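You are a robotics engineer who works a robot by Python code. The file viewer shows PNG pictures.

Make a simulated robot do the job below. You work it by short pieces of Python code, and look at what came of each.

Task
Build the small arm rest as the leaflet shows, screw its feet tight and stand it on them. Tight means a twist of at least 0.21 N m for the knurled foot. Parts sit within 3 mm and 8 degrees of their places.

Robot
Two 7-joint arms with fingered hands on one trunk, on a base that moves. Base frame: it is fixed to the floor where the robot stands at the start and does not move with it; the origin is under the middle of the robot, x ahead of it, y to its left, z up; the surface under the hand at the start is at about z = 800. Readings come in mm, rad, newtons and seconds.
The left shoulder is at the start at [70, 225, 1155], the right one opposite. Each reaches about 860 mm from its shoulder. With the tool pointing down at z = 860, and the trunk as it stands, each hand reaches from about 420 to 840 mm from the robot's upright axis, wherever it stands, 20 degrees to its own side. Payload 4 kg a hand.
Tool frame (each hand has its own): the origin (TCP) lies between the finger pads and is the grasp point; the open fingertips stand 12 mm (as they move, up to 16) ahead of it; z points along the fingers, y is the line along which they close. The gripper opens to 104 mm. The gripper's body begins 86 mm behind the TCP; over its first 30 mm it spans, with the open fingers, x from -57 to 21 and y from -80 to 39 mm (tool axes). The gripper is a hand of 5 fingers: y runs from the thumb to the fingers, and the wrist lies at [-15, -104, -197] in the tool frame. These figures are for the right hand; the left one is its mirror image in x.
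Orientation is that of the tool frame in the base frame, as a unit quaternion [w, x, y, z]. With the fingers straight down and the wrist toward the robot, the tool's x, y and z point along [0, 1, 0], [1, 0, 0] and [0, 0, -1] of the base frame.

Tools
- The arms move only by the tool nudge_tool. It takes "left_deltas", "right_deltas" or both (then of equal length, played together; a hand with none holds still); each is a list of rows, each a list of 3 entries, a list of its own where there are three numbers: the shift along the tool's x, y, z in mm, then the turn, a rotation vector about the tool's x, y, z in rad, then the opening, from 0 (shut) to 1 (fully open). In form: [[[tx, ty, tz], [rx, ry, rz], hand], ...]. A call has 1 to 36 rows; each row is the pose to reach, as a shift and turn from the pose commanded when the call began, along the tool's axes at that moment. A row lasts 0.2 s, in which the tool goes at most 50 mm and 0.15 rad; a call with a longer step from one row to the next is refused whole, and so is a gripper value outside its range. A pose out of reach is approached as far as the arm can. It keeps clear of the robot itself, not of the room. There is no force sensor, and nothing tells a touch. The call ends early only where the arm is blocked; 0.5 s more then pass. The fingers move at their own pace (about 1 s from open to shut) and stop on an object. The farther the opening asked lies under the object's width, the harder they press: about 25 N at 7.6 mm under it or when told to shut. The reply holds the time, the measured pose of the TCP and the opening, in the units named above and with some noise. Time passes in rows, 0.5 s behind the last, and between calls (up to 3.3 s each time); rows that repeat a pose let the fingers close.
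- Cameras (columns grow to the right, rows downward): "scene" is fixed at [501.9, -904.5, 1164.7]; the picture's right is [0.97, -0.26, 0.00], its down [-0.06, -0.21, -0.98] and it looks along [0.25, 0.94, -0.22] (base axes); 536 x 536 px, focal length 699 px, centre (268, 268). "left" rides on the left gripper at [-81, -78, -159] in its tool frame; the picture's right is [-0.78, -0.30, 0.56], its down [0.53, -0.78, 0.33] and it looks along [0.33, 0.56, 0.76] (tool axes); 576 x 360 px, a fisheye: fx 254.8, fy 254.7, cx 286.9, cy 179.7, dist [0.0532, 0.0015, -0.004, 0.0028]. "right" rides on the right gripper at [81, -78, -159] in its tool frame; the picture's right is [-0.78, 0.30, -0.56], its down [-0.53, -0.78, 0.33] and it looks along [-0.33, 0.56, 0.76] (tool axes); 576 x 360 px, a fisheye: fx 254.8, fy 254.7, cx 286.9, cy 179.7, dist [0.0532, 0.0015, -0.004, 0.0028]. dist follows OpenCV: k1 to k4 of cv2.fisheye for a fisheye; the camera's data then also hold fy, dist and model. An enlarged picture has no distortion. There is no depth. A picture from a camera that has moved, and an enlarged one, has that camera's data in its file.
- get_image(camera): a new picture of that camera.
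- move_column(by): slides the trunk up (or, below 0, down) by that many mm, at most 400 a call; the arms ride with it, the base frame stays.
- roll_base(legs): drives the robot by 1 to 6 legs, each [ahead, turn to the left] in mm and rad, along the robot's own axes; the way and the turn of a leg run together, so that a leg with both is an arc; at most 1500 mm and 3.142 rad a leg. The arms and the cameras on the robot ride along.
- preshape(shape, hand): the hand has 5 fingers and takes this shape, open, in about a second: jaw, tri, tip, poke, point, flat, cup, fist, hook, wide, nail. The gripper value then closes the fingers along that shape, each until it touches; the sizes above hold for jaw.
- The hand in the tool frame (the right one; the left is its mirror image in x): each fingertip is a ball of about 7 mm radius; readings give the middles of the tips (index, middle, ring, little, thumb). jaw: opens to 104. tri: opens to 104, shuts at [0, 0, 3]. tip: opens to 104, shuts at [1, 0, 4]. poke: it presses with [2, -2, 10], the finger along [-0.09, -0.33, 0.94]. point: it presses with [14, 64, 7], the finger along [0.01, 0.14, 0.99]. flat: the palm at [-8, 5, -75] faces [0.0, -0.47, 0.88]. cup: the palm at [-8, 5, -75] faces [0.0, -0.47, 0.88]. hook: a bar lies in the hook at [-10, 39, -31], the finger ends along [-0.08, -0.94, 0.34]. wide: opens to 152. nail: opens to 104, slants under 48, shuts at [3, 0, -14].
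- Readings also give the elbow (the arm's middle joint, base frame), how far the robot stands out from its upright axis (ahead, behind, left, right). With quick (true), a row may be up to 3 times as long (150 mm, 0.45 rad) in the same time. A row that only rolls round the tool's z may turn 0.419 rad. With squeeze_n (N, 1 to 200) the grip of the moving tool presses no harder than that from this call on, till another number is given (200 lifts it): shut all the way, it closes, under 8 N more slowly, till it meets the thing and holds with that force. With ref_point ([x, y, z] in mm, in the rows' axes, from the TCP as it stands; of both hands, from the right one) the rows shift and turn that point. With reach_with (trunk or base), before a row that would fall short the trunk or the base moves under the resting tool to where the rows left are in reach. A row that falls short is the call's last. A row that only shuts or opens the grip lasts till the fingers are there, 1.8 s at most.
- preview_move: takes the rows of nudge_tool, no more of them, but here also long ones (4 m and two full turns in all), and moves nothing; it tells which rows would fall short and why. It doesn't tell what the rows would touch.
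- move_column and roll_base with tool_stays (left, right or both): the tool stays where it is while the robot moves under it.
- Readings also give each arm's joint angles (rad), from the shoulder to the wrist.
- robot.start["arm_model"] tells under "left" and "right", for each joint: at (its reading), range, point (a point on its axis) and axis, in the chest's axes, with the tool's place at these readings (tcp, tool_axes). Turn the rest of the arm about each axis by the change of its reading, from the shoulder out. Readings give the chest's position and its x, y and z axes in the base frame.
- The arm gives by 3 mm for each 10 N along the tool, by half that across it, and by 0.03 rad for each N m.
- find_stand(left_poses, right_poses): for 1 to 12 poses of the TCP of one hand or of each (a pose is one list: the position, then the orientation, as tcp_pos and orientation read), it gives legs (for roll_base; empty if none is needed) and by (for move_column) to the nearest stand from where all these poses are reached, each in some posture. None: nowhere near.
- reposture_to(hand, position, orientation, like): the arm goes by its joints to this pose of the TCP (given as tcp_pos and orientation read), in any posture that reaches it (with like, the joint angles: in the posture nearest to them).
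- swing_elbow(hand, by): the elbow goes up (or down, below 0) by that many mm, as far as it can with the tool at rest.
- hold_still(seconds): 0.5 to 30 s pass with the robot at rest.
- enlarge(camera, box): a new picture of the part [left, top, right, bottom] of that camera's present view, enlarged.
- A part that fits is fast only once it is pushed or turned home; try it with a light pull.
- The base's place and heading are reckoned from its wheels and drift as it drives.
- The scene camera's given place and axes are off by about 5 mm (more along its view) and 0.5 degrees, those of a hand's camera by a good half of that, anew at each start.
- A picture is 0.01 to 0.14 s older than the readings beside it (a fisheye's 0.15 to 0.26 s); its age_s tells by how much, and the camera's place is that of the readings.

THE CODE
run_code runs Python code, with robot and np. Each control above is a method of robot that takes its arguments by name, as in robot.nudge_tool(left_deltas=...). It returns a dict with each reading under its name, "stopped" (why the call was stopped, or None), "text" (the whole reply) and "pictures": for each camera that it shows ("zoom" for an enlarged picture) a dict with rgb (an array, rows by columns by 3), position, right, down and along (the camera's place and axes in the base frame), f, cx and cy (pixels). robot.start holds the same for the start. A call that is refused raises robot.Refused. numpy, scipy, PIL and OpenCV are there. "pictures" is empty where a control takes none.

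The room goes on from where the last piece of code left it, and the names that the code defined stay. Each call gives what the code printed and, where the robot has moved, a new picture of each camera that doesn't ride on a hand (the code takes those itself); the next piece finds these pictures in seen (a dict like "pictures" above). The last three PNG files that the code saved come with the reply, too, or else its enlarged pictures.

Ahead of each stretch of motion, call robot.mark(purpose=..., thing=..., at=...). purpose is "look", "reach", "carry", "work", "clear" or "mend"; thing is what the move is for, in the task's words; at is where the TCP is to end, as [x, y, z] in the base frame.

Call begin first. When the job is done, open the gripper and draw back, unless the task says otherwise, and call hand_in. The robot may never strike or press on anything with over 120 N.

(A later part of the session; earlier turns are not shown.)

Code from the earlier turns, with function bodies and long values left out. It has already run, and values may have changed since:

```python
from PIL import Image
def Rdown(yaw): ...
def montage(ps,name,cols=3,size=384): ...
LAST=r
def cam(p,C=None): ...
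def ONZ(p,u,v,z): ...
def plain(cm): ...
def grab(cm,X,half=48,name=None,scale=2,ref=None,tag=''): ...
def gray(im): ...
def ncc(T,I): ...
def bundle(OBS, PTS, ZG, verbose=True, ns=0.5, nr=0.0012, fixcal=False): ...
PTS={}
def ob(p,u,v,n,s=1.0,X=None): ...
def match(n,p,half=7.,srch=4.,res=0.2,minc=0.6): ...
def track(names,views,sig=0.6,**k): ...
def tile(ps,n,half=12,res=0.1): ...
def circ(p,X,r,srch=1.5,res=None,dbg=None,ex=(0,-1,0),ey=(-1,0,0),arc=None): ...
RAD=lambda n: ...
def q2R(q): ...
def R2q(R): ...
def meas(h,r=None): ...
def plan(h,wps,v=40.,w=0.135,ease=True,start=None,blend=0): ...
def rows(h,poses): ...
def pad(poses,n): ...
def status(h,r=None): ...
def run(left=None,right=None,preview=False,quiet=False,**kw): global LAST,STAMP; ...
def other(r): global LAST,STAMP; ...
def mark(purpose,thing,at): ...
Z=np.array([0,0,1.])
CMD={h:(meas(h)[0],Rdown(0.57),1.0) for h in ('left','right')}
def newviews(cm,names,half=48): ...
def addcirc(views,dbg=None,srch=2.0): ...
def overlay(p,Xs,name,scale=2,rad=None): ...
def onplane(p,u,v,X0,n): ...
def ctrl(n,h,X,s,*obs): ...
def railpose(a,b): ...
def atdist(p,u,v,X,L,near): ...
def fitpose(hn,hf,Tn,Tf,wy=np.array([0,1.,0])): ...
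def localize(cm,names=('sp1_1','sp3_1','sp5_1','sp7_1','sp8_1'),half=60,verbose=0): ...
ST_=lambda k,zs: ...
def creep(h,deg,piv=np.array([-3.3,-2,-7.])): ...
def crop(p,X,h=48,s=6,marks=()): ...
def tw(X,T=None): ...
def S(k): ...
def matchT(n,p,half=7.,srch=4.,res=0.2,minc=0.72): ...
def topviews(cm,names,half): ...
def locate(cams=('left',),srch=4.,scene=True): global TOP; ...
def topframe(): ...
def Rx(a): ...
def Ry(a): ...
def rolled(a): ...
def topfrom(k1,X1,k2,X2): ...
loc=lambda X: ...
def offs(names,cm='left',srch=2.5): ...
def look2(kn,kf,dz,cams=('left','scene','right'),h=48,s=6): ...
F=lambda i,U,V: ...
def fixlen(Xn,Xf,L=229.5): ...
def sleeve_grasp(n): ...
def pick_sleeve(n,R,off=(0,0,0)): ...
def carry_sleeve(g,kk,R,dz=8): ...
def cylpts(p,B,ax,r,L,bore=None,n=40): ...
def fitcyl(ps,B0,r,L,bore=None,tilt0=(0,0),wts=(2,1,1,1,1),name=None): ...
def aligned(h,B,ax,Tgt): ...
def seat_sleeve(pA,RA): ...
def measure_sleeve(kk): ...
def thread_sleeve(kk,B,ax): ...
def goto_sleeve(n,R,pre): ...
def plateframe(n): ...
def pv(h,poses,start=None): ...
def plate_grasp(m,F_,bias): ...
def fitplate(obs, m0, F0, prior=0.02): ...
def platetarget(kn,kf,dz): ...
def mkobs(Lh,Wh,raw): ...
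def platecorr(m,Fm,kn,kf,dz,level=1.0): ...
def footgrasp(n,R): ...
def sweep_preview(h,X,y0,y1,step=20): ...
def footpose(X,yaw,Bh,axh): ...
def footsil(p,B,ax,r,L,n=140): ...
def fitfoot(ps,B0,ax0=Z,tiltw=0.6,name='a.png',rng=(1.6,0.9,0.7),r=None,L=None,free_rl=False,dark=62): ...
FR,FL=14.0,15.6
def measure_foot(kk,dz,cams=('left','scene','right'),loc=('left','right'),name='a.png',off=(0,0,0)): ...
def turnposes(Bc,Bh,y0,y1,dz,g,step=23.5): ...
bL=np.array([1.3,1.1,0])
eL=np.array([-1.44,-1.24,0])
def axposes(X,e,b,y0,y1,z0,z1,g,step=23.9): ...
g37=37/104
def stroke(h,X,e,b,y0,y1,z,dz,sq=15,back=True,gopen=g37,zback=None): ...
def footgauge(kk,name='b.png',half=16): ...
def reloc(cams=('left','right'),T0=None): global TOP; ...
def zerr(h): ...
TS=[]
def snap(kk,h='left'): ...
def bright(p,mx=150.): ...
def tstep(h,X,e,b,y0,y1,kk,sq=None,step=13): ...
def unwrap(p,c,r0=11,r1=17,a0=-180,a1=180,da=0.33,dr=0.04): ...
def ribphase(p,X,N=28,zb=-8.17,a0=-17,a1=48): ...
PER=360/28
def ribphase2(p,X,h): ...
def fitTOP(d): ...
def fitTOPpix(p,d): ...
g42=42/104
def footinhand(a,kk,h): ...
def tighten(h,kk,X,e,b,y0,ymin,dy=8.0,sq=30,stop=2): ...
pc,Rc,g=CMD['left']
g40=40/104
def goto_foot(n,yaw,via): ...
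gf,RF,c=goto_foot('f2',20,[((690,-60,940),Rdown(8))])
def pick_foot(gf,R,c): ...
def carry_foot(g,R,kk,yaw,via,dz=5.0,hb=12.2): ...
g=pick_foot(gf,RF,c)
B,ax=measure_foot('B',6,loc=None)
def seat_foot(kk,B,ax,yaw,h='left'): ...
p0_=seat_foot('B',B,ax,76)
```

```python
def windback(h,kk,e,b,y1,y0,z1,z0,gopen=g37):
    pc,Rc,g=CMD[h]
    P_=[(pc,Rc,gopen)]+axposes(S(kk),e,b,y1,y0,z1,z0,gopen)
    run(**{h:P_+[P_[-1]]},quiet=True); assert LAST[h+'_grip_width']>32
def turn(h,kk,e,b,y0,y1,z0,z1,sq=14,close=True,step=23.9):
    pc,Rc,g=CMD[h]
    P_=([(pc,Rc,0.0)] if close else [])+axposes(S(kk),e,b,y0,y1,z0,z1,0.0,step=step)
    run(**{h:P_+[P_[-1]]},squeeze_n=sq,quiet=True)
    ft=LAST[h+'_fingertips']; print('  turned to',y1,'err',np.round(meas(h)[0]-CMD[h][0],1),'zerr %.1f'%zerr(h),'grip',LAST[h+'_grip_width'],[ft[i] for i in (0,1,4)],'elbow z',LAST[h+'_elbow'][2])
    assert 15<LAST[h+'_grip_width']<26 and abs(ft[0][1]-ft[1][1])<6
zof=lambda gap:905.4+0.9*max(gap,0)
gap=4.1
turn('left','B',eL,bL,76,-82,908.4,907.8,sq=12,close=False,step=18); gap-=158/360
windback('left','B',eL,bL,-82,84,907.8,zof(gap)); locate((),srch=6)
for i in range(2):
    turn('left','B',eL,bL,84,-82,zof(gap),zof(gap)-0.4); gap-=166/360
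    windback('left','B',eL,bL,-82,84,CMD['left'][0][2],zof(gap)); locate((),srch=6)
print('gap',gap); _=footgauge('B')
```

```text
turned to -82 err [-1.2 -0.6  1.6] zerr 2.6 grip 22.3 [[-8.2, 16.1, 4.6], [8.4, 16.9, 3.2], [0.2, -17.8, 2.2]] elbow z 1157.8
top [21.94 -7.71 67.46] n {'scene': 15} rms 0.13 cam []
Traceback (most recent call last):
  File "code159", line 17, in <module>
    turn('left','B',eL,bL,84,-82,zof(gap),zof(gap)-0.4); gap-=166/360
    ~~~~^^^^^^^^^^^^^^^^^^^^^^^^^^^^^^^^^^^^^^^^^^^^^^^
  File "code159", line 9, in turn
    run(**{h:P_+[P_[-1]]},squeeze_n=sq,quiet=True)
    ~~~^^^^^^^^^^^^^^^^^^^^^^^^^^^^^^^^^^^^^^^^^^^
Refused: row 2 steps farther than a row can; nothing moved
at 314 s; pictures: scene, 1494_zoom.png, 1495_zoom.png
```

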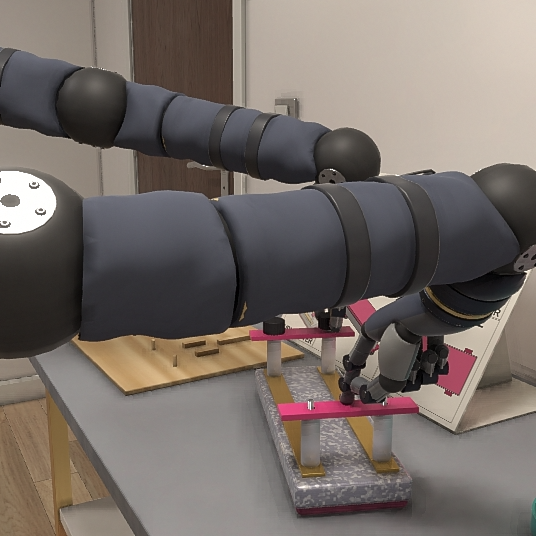

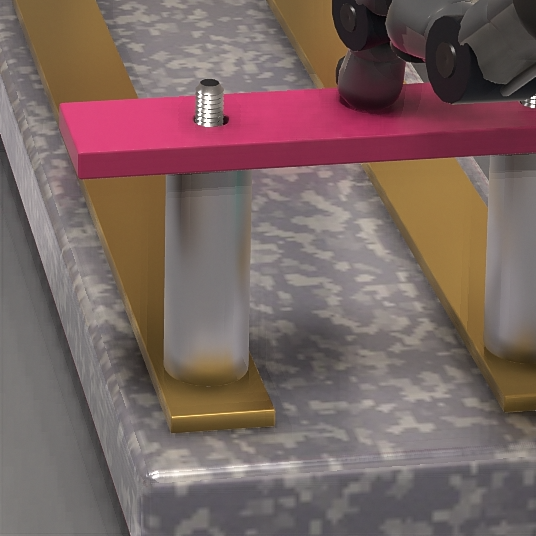

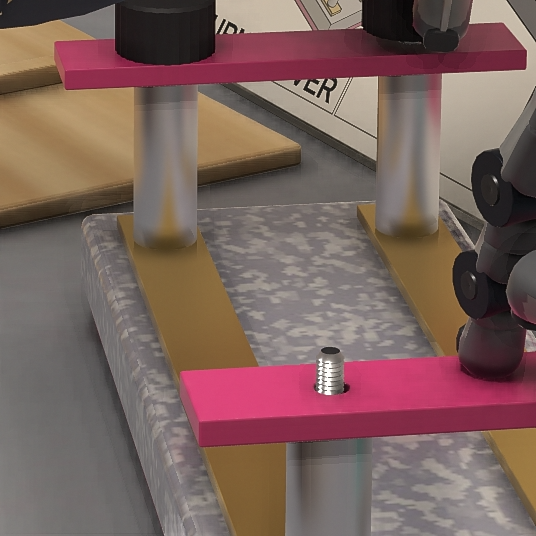

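```python
def turn(h,kk,e,b,y0,y1,z0,z1,sq=14,close=True,step=23.9):
    pc,Rc,g=CMD[h]; p0=axposes(S(kk),e,b,y0,y0,z0,z0,g)[0]
    pre=[]
    if close: pre=([p0] if np.linalg.norm(p0[0]-pc)>0.01 else [])+[(p0[0],p0[1],0.0)]
    P_=pre+axposes(S(kk),e,b,y0,y1,z0,z1,0.0,step=step)
    run(**{h:P_+[P_[-1]]},squeeze_n=sq,quiet=True)
    ft=LAST[h+'_fingertips']; print('  turned to',y1,'err',np.round(meas(h)[0]-CMD[h][0],1),'zerr %.1f'%zerr(h),'grip',LAST[h+'_grip_width'],[ft[i] for i in (0,1,4)],'elbow z',LAST[h+'_elbow'][2])
    assert 15<LAST[h+'_grip_width']<26 and abs(ft[0][1]-ft[1][1])<6
def windback(h,kk,e,b,y1,y0,z1,z0,gopen=g37):
    pc,Rc,g=CMD[h]; X=pc+Rc@b+e
    P_=[(pc,Rc,gopen)]+axposes(X,e,b,y1,y0,z1,z0,gopen)
    run(**{h:P_},quiet=True); assert LAST[h+'_grip_width']>32
eB=np.array([-2.2,-1.0,0]); bB=np.array([0.1,1.0,0])
for i in range(3):
    turn('left','B',eB,bB,84,-82,zof(gap),zof(gap)-0.4); gap-=166/360
    windback('left','B',eB,bB,-82,84,CMD['left'][0][2],zof(gap)); locate((),srch=6)
print('gap',gap); _=footgauge('B')
```

```text
turned to -82 err [-1.2 -0.1  0.4] zerr 0.4 grip 19.3 [[-9.3, 16.1, 4.3], [9.5, 15.2, 4.4], [0.1, -19.3, 2.6]] elbow z 1146.2
top [21.38 -7.32 71.49] n {'scene': 15} rms 0.13 cam []
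  turned to -82 err [-0.9 -1.   1.1] zerr -1.6 grip 21.0 [[-9.0, 16.0, 4.8], [8.9, 15.5, 3.6], [0.5, -18.9, 2.4]] elbow z 1148.6
top [21.11 -7.72 73.54] n {'scene': 15} rms 0.13 cam []
  turned to -82 err [-0.3 -0.1  2.7] zerr 0.4 grip 21.0 [[-9.2, 16.0, 4.2], [9.9, 15.8, 2.8], [-0.6, -18.2, 1.7]] elbow z 1146.5
top [21.11 -7.47 76.27] n {'scene': 15} rms 0.14 cam []
gap 2.277777777777777
px per mm 24.4
at 338 s; pictures: scene, b.png
```

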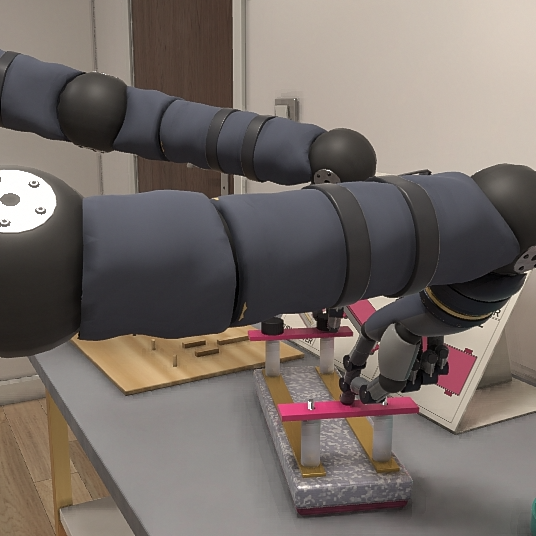

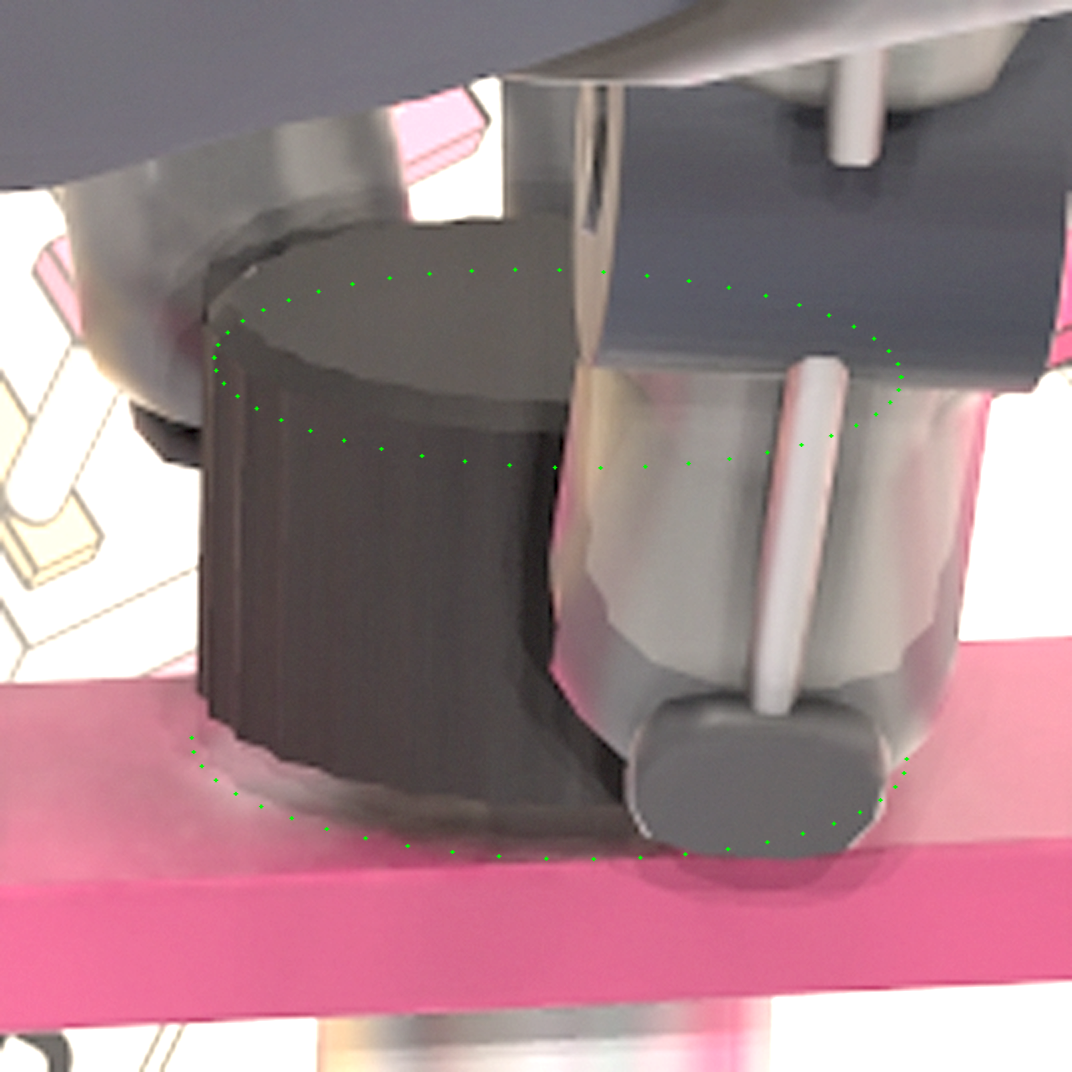

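```python
gap=2.22
P_=axposes(S('B'),eB,bB,84,89,907,907,0.3)+axposes(S('B'),eB,bB,89,-91,907,905,0.3)
run(left=P_,preview=True)
```

```text
9 rows: every row is in reach
left fingertips at the last pose, as now bent (base frame): [[780.0, -131.0, 903.0], [798.0, -131.0, 902.0], [815.0, -98.0, 961.0], [826.0, -96.0, 968.0], [790.0, -79.0, 904.0]]
at 338 s; pictures: scene
```

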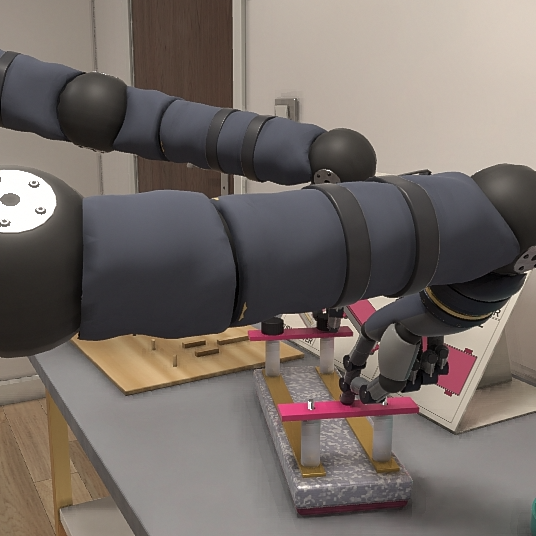

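```python
y0=84
for i in range(4):
    turn('left','B',eB,bB,y0,-89,zof(gap),zof(gap)-0.4); gap-=(y0+89)/360; y0=87
    windback('left','B',eB,bB,-89,y0,CMD['left'][0][2],zof(gap)); locate((),srch=6)
print('gap',gap); _=footgauge('B')
```

```text
turned to -89 err [-0.5  1.   1.9] zerr 4.5 grip 19.9 [[-10.3, 17.4, 4.2], [8.8, 17.0, 3.7], [0.0, -18.3, 3.1]] elbow z 1144.5
top [21.36 -7.09 76.04] n {'scene': 15} rms 0.12 cam []
  turned to -89 err [-1.3  1.4  0. ] zerr 0.5 grip 18.9 [[-10.5, 15.8, 3.5], [9.4, 16.8, 4.3], [-1.2, -17.3, 2.6]] elbow z 1143.9
top [21.26 -7.15 76.44] n {'scene': 15} rms 0.11 cam []
  turned to -89 err [-1.1 -1.4  3.4] zerr 0.5 grip 18.1 [[-9.7, 16.5, 4.7], [8.0, 17.2, 4.2], [0.1, -18.2, 3.3]] elbow z 1144.0
top [20.86 -7.6  79.6 ] n {'scene': 15} rms 0.11 cam []
  turned to -89 err [ 0.7 -1.2  1.2] zerr -3.5 grip 18.8 [[-8.1, 17.5, 3.4], [8.6, 16.2, 4.0], [-1.2, -18.2, 2.7]] elbow z 1143.0
top [20.14 -7.63 83.92] n {'scene': 15} rms 0.13 cam []
gap 0.27277777777777784
px per mm 24.4
at 370 s; pictures: scene, b.png
```

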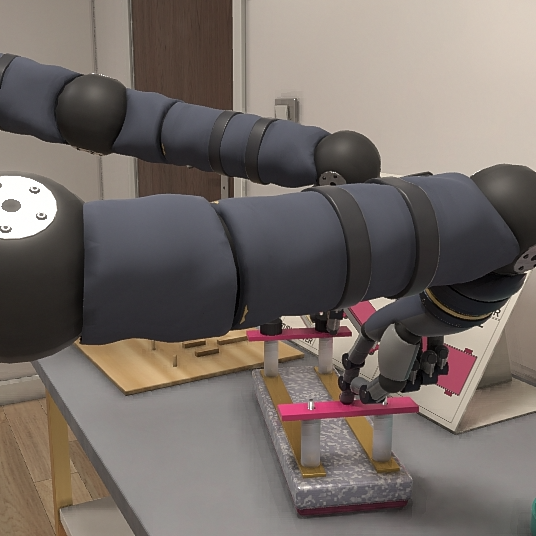

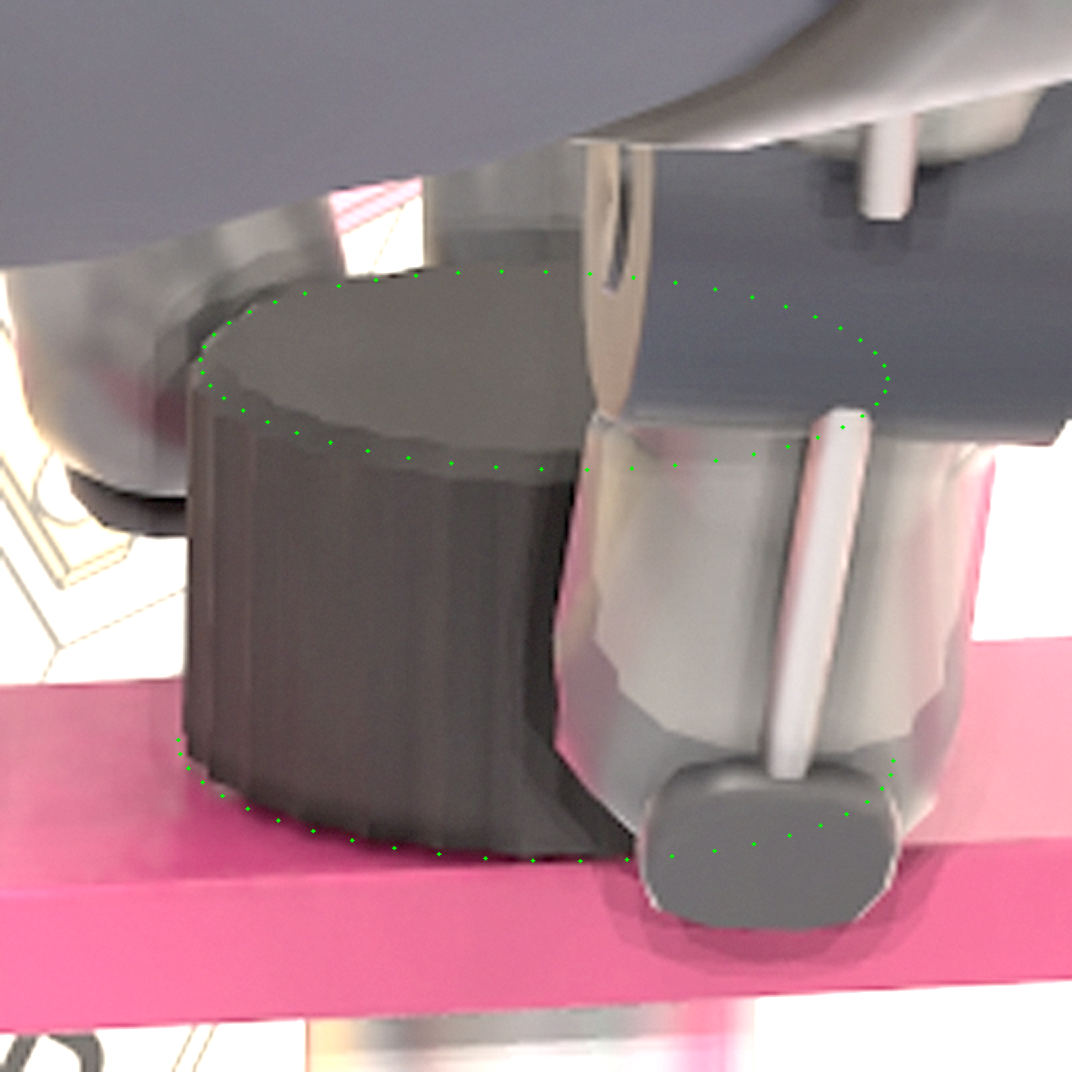

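```python
turn('left','B',eB,bB,87,-89,905.5,905.3)
windback('left','B',eB,bB,-89,87,905.3,905.5); locate((),srch=6)
turn('left','B',eB,bB,87,45,905.5,905.5,sq=30,step=15)
pc,Rc,g=CMD['left']; XB=pc+Rc@bB+eB
y,log=tighten('left','B',XB,eB,bB,45,-30,dy=9.0)
locate(())
montage([bright(x) for t in TS[-2:] for x in t],'a.png',2,576)
```

```text
turned to -89 err [-0.2  1.6 -0.3] zerr 6.5 grip 19.4 [[-8.2, 15.8, 3.9], [9.8, 16.4, 4.7], [-1.5, -16.7, 2.8]] elbow z 1141.2
top [20.28 -7.28 85.2 ] n {'scene': 15} rms 0.13 cam []
  turned to 45 err [-0.5  2.1  0.7] zerr 1.4 grip 17.3 [[-8.8, 17.7, 5.3], [9.7, 13.7, 3.6], [-3.6, -16.8, 2.1]] elbow z 1147.9
start zerr 1.4 [-5.5 -1.5 12.1]
yaw 36 turned 9.8/9 zerr 4.4 amp 0.19 foot [ 0.6  0.  -0.4] [[-8.8, 17.7, 5.3], [9.7, 13.7, 3.6], [-2.9, -17.6, 1.5]] [-0.1  2.   0.9]
yaw 27 turned 7.2/9 zerr 5.7 amp 0.19 foot [ 0.8 -8.6  0.3] [[-9.0, 7.3, 3.0], [9.1, 9.4, 2.3], [11.0, 2.7, -5.5]] [1.2 4.8 0.5]
yaw 18 turned 7.8/9 zerr 4.0 amp 0.00 foot [3.3 0.6 2.4] [[-8.9, 5.6, 4.4], [8.0, 9.3, 6.3], [2.4, 2.4, -0.3]] [-1.8 -0.1  1.7]
grip creeps: stop
top [ 19.55 -10.05  81.9 ] n {'scene': 1} rms 0.26 cam []
at 383 s; pictures: scene, a.png
```

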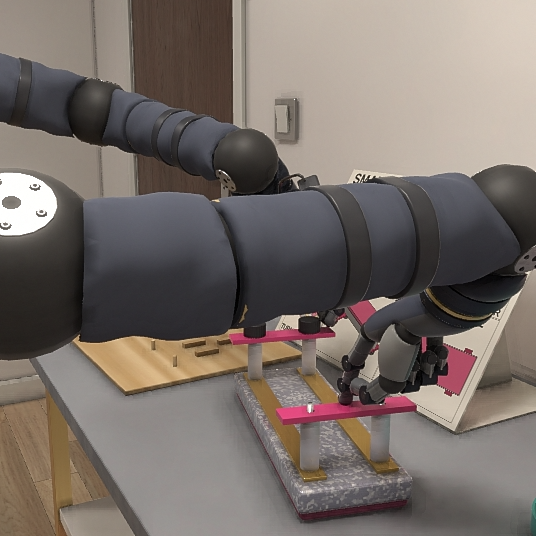

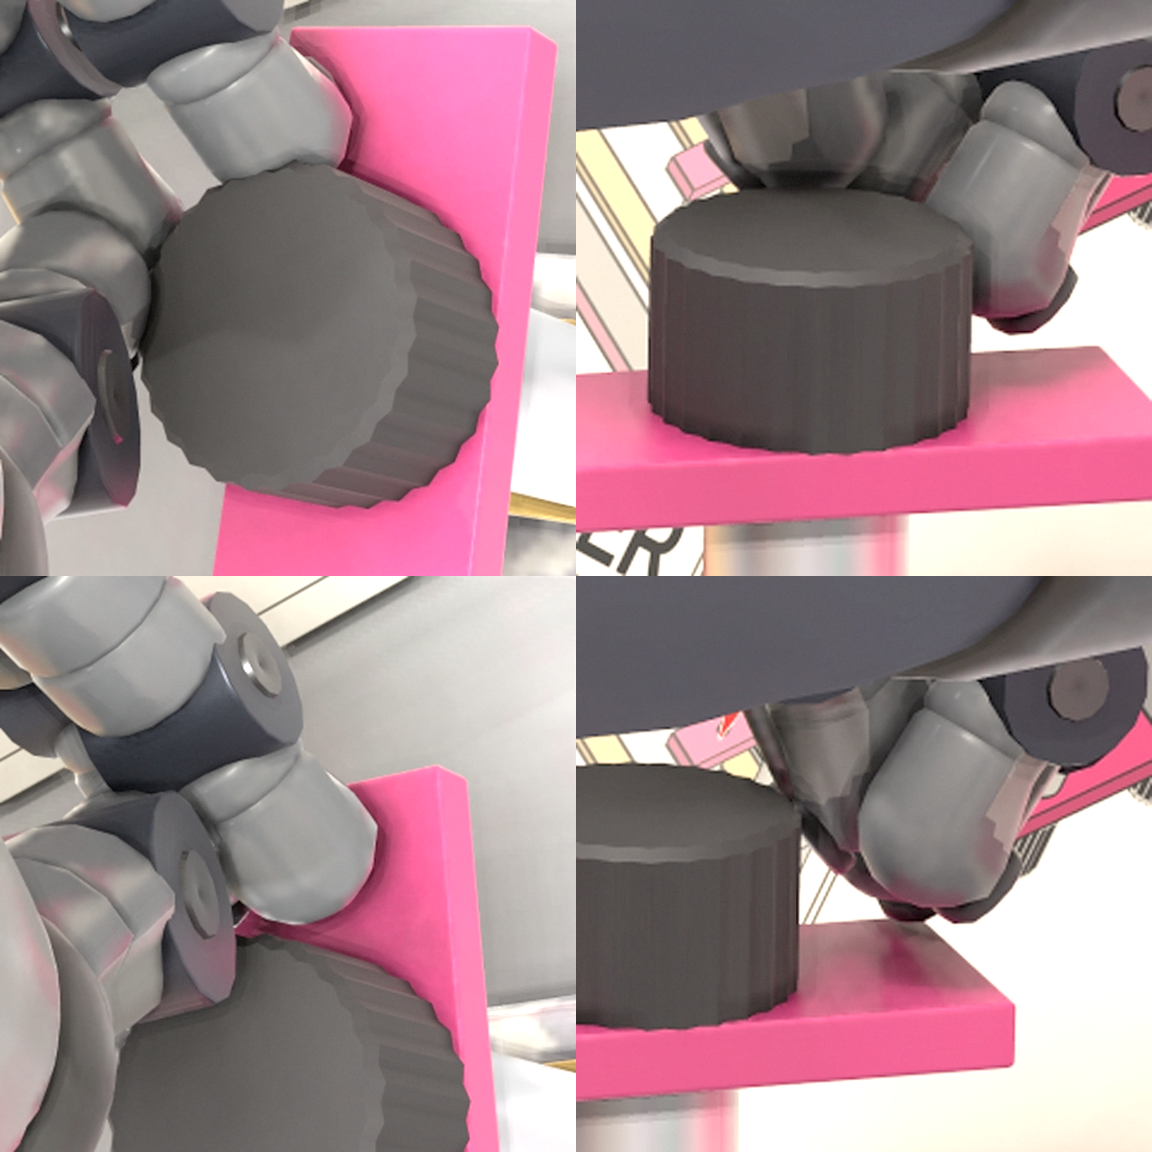

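```python
pc,Rc,g=CMD['left']
mark('mend','knurled foot',pc+Z*24)
run(left=[(pc+Z*10+Rc[:,1]*2,Rc,0.0),(pc+Z*24+Rc[:,1]*2,Rc,0.0),(pc+Z*24+Rc[:,1]*2,Rc,0.7),(pc+Z*24+Rc[:,1]*2,Rc,0.7)],squeeze_n=10)
print(LAST['left_fingertips'])
pS=grab('scene',np.array([740,-220,870.]),110,name='a.png',scale=2)
pl=plain('left'); Image.fromarray(pl['rgb']).resize((1152,720),Image.LANCZOS).save('l.png')
```

```text
left tcp [ 787.8 -105.9  930.9] err [-1.87 -0.98  1.4 ] rot err mrad [-3.97 -2.06  5.22] grip 72.0 elbow [531.4, 145.3, 1167.1] chest z 1234.5 t 384.7
[[-8.3, 43.1, 3.5], [7.3, 43.9, 3.1], [25.5, -6.8, -55.3], [36.7, -8.9, -61.9], [-0.3, -44.8, 2.5]]
at 385 s; pictures: scene, a.png, l.png
```

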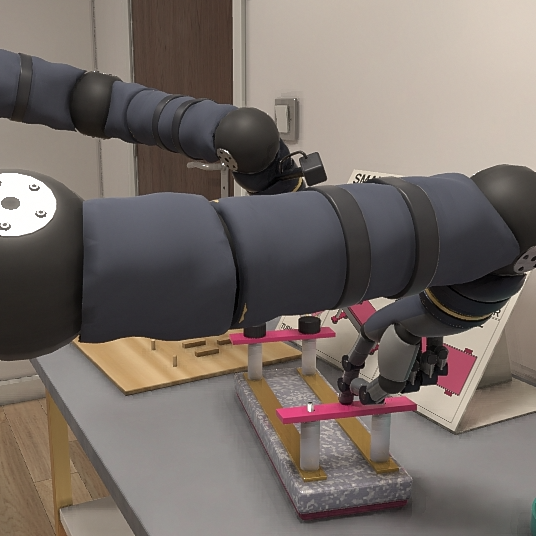

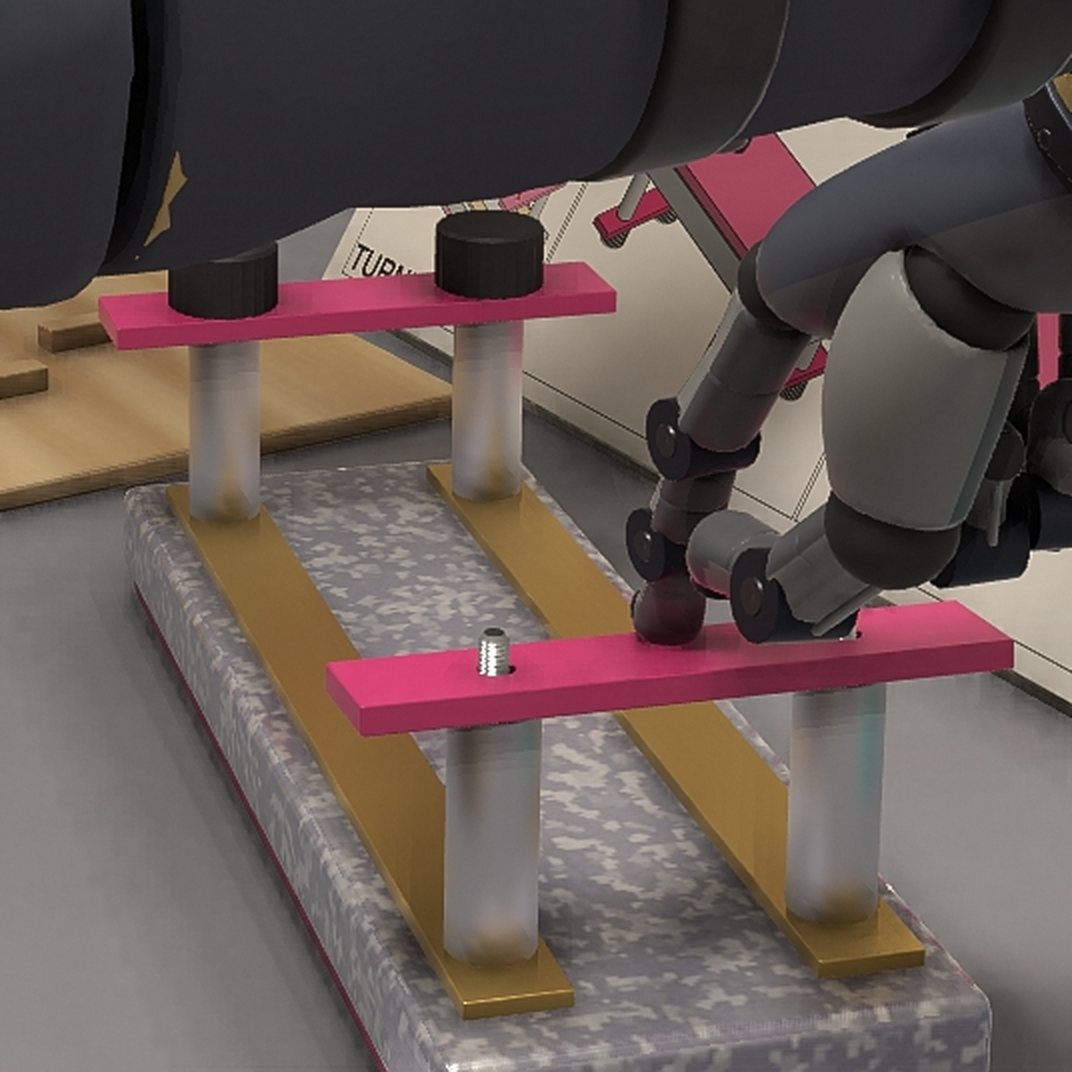

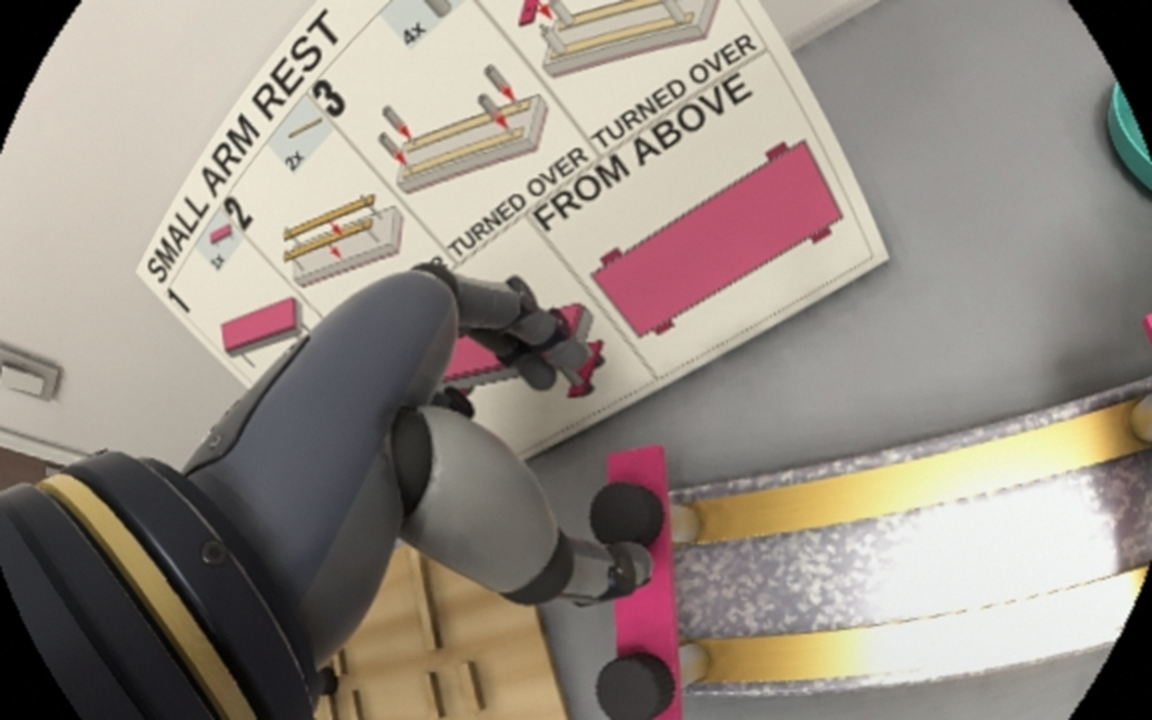

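```python
Cc=ONZ(pS,494/2,633/2,900.47); Bb=ONZ(pS,490/2,227/2,892.3+FL)
TOP=fitTOP({'C':Cc,'B':Bb}); reloc()
print({k:np.round(S(k),1) for k in 'ABCD'},topframe()[2])
# foot centre in the camera's own frame for all snaps, expressed in tool axes
Rc_t=np.array([[-0.78,-0.30,0.56],[0.53,-0.78,0.33],[0.33,0.56,0.76]])
def inhand(a,X,h='left'):
    ph,am,rs,az,c=ribphase2(a,X,h); R_,t_=cam(a); cw=X+c
    return ph,am,az,cw-t_
print(cam(TS[0][0])[0])
XAold={}
for i,(a,b) in enumerate(TS):
    R_,t_=cam(a); 
    # guess the foot's place from the picture's centre ray
    X=ONZ(a,a['rgb'].shape[1]/2,a['rgb'].shape[0]/2,900.47)
    ph,am,az,d=inhand(a,X); yaw=az+134; Rt=Rdown(np.degrees(np.arctan2(*(np.array(a['along'])[[1,0]])))) 
    print(i,'amp %.2f'%am,'az %.1f'%az,'dist',np.round([np.hypot(*d[:2]),d[2]],1),'world ph %.1f'%ph)
```

```text
top [  7.85 -10.41 168.38] n {'scene': 15} rms 0.16 cam []
top [  7.86 -10.4  168.47] n {'scene': 15, 'left': 24, 'right': 45} rms 0.39 cam [-0.36 -0.05 -0.44 -0.23  0.52  1.07 -1.78  0.03  0.03  1.78  1.29 -0.53]
{'A': array([ 695. , -105.2,  900.5]), 'B': array([ 764.7, -105.9,  900.5]), 'C': array([ 693. , -334.7,  900.5]), 'D': array([ 762.8, -335. ,  900.5])} -0.4713131974113338
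[[-0.55 -0.55  0.63]
 [-0.62  0.77  0.13]
 [-0.56 -0.32 -0.76]]
0 amp 0.18 az -153.4 dist [ 111.1 -170.2] world ph 1.4
1 amp 0.20 az 169.8 dist [ 112.7 -172.3] world ph 12.3
2 amp 0.19 az 146.5 dist [ 111.1 -171.2] world ph 2.4
3 amp 0.19 az 124.6 dist [ 111.9 -171.6] world ph 7.3
4 amp 0.18 az 102.1 dist [ 111.7 -171.5] world ph 11.1
5 amp 0.19 az -93.7 dist [ 112.4 -171.3] world ph 10.8
6 amp 0.19 az -116.5 dist [ 111.5 -171.8] world ph 9.6
7 amp 0.19 az -154.0 dist [ 112.3 -170.2] world ph 8.2
8 amp 0.19 az 168.5 dist [ 110.7 -171.2] world ph 6.7
9 amp 0.19 az 162.6 dist [ 110.5 -170.8] world ph 1.7
10 amp 0.19 az 153.1 dist [ 111.5 -171.5] world ph 7.2
11 amp 0.18 az 144.8 dist [ 110.9 -170.7] world ph 10.5
12 amp 0.00 az 135.1 dist [ 114.1 -171.5] world ph 0.0
13 amp 0.14 az 128.0 dist [ 111.3 -171.1] world ph 3.8
14 amp 0.19 az -115.8 dist [ 111.9 -175.3] world ph 4.8
15 amp 0.20 az -106.5 dist [ 111.2 -170.9] world ph 0.6
16 amp 0.19 az -114.9 dist [ 111.3 -170.8] world ph 0.5
17 amp 0.19 az -122.9 dist [ 110.7 -171.2] world ph 0.2
18 amp 0.19 az -130.8 dist [ 110.  -169.8] world ph 0.1
19 amp 0.19 az -98.8 dist [ 108.6 -170.2] world ph 2.2
20 amp 0.20 az -104.7 dist [ 103.  -170.8] world ph 7.8
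21 amp 0.00 az -116.3 dist [ 110.5 -173.4] world ph 0.0
at 385 s; pictures: 1587_zoom.png, 1588_zoom.png, 1589_zoom.png
```

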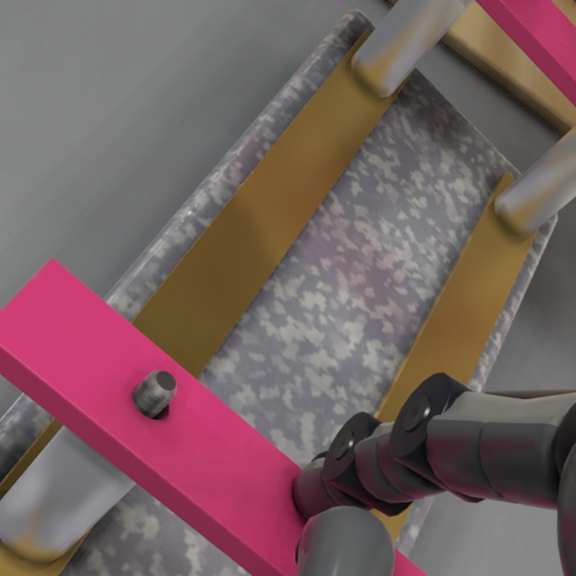

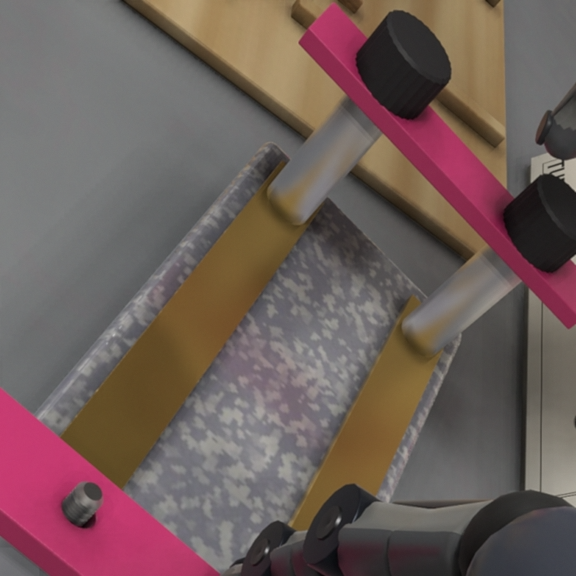

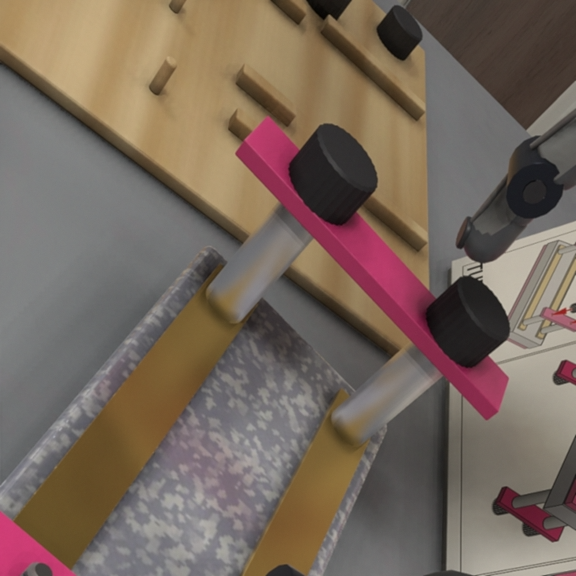

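```python
TILT=-2.5
def tpose(X,yaw,z,g,b=np.array([0.8,0.6,4.0])):
    R=Rdown(yaw)@Rx(TILT); p=np.array(X,float)-R@b; p[2]=z; return (p,R,g)
XB=S('B')-np.array([-1.2,-0.3,0])
pg=tpose(XB,35,903.6,g40)
pc,Rc,g=CMD['left']
mark('mend','knurled foot',pg[0])
P_=plan('left',[(pg[0]+Z*22,pg[1],g42),(pg[0]+Z*8,pg[1],g40,10)],v=20,ease=False)+[(pg[0]+3*Z,pg[1],g40),pg,pg,pg]
run(left=P_)
a,b=snap('B'); ph,am,rs,f=footinhand(a,'B','left'); print(ph,am,rs,f)
montage([bright(a),bright(b)],'a.png',2,576)
```

```text
left tcp [ 766.2 -105.5  904.6] err [0.49 1.18 1.  ] rot err mrad [ 0.41  2.23 -1.35] grip 39.2 elbow [534.4, 115.0, 1144.8] chest z 1234.9 t 386.6
12.048522303483482 0.1841724501065374 0.021079385506093506 [-0.58 -0.73 11.78]
at 387 s; pictures: scene, a.png
```

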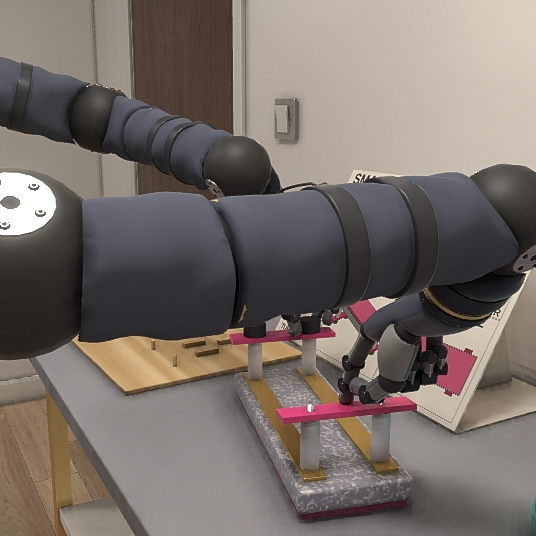

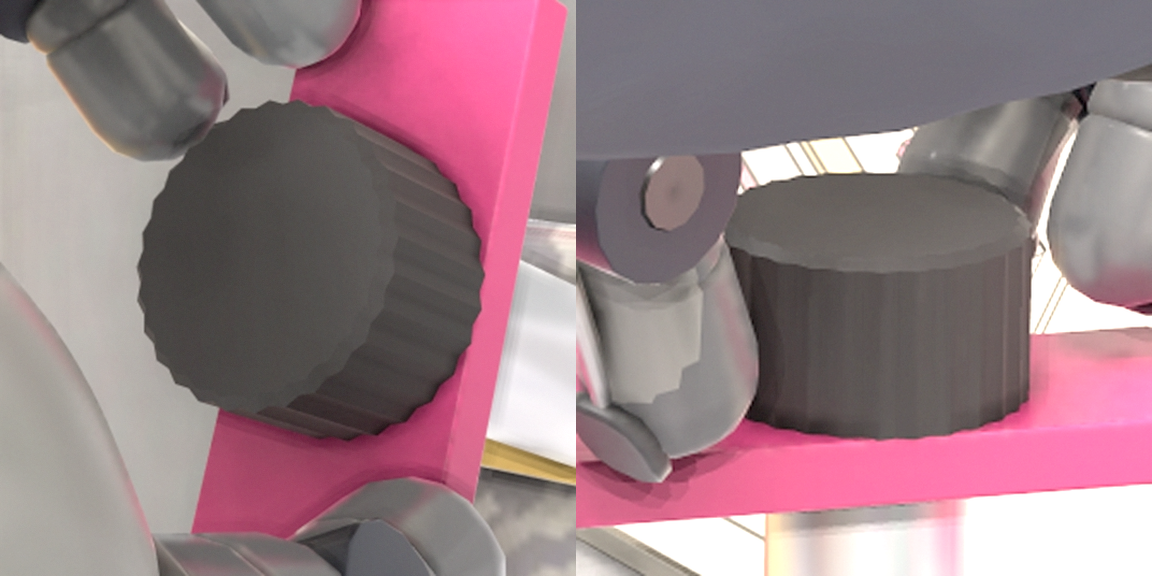

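```python
def tighten2(h,kk,X,y0,ymin,dy=7.0,sq=28,lag0=0.0,z0=None,maxlag=19,maxz=10.5,f0=None,b=np.array([0.8,0.6,4.0])):
    a=grab(h,S(kk),32); ph0,am,rs,f=footinhand(a,kk,h); y=y0; lag=lag0
    f0=f if f0 is None else f0; z0=zerr(h) if z0 is None else z0
    print('start zerr %.1f'%zerr(h),np.round(f,1),[LAST[h+'_fingertips'][i] for i in (0,1,4)])
    why='range'
    while y-dy>=ymin-0.01:
        y-=dy; P_=[tpose(X,y,CMD[h][0][2],0.0,b)]
        run(**{h:P_*3},quiet=True,squeeze_n=sq)
        a,b_=snap(kk,h); ph,am,rs,f=footinhand(a,kk,h)
        turned=((ph0-ph)+2.9)%PER-2.9; ph0=ph; ft=LAST[h+'_fingertips']; lag+=dy-turned
        print('yaw %.0f turned %.1f lag %.1f dz %.1f amp %.2f'%(y,turned,lag,zerr(h)-z0,am),'foot',np.round(f-f0,1),[ft[i] for i in (0,1,4)],np.round(meas(h)[0]-CMD[h][0],1))
        if am<0.14 or rs>0.1 or np.abs(f-f0)[:2].max()>2.6 or abs(ft[0][1]-ft[1][1])>4 or min(ft[i][2] for i in (0,1,4))<0.6: why='creep'; break
        if lag>=maxlag or (zerr(h)-z0>=maxz and lag>=12): why='tight'; break
    print(why); return dict(y0=y,lag0=lag,z0=z0,f0=f0)
pc,Rc,g=CMD['left']
mark('work','knurled foot',pc)
run(left=[(pc,Rc,0.0)]*3,squeeze_n=28)
st=tighten2('left','B',XB,35,-30)
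locate(())
montage([bright(x) for t in TS[-2:] for x in t],'a.png',2,576)
```

```text
left tcp [ 766.1 -107.4  904.4] err [ 0.39 -0.72  0.8 ] rot err mrad [-1.32  3.22 -4.91] grip 17.5 elbow [531.3, 118.0, 1147.5] chest z 1235.4 t 388.5
start zerr -4.9 [ 0.3 -0.8  9.9] [[-9.3, 15.6, 3.7], [11.1, 16.7, 3.6], [0.2, -16.2, 3.0]]
yaw 28 turned 0.5 lag 6.5 dz 9.4 amp 0.20 foot [-1.3 -0.3 -0.9] [[-9.3, 15.6, 3.7], [11.1, 16.7, 3.6], [-2.4, -14.9, 2.1]] [-0.7  1.1  1.4]
yaw 21 turned 0.6 lag 12.9 dz 12.8 amp 0.20 foot [-1.3 -0.   1.2] [[-9.3, 15.6, 3.7], [11.7, 15.7, 4.5], [-3.1, -16.0, 2.3]] [-0.5 -0.1  0.1]
tight
top [  8.49 -10.37 165.  ] n {'scene': 15} rms 0.48 cam []
at 391 s; pictures: scene, a.png
```

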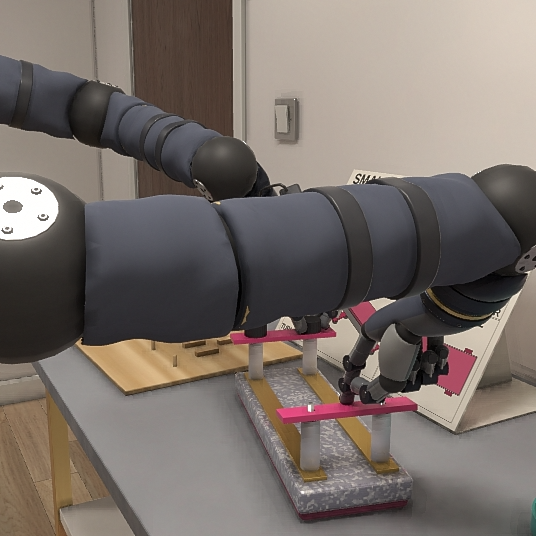

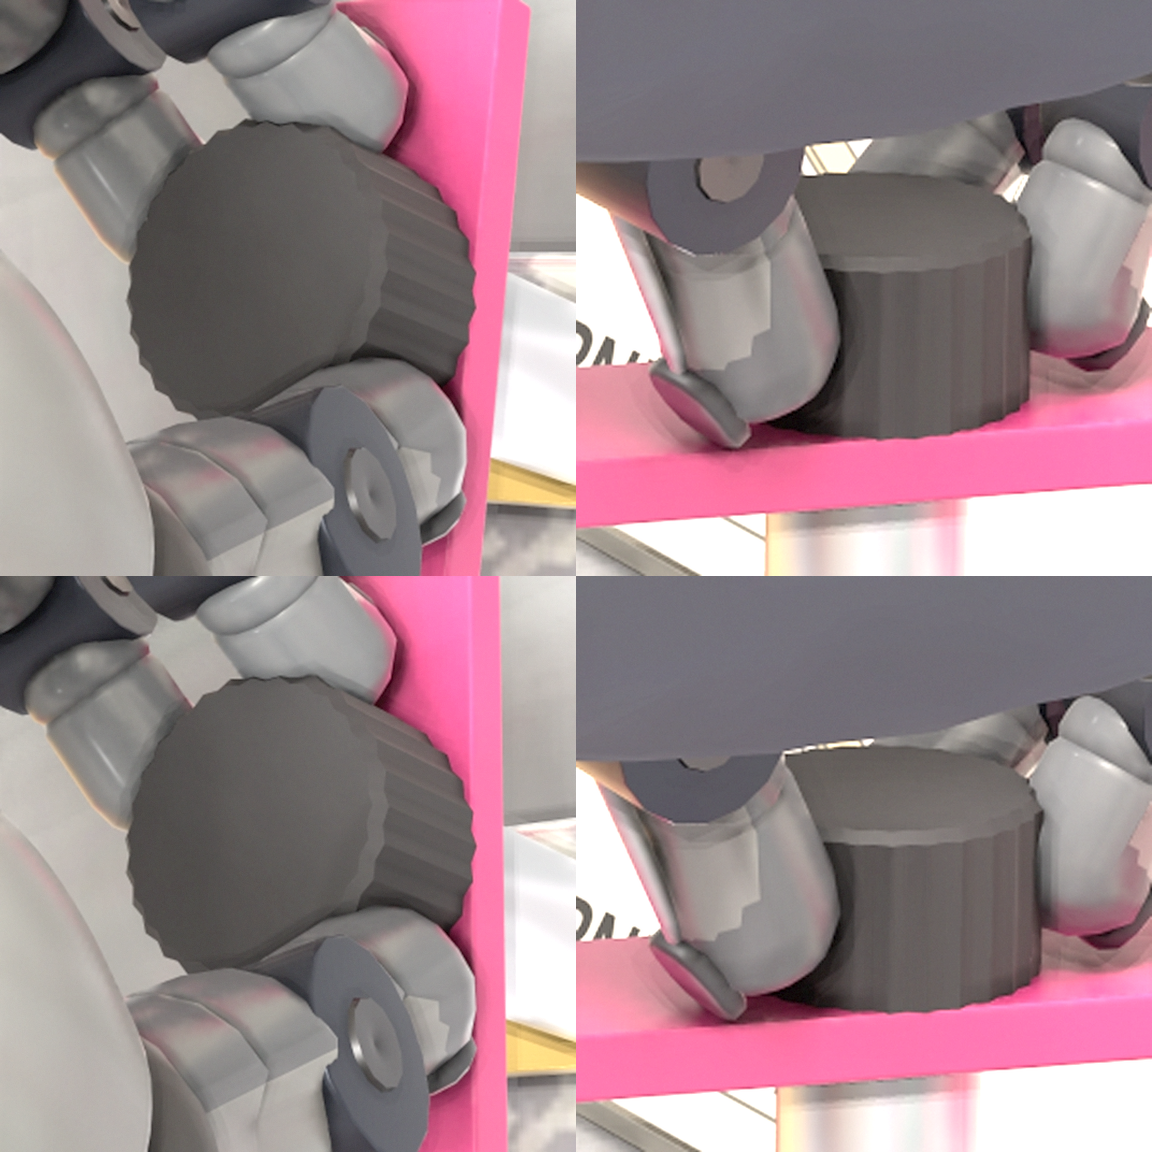

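```python
st=tighten2('left','B',XB,ymin=st['y0']-7,maxz=99,**st)
locate(())
montage([bright(x) for t in TS[-2:] for x in t],'a.png',2,576)
```

```text
start zerr 7.9 [-1.  -0.8 11. ] [[-9.3, 15.6, 3.7], [11.7, 15.7, 4.5], [-3.1, -16.0, 2.3]]
yaw 14 turned 5.0 lag 14.9 dz 16.0 amp 0.19 foot [-2.3  2.2  2.3] [[-11.0, 19.4, 4.3], [11.4, 17.5, 5.0], [-2.7, -17.0, 2.8]] [-0.4  2.1  0.3]
range
top [  8.74 -10.89 163.07] n {'scene': 15} rms 0.11 cam []
at 392 s; pictures: scene, a.png
```

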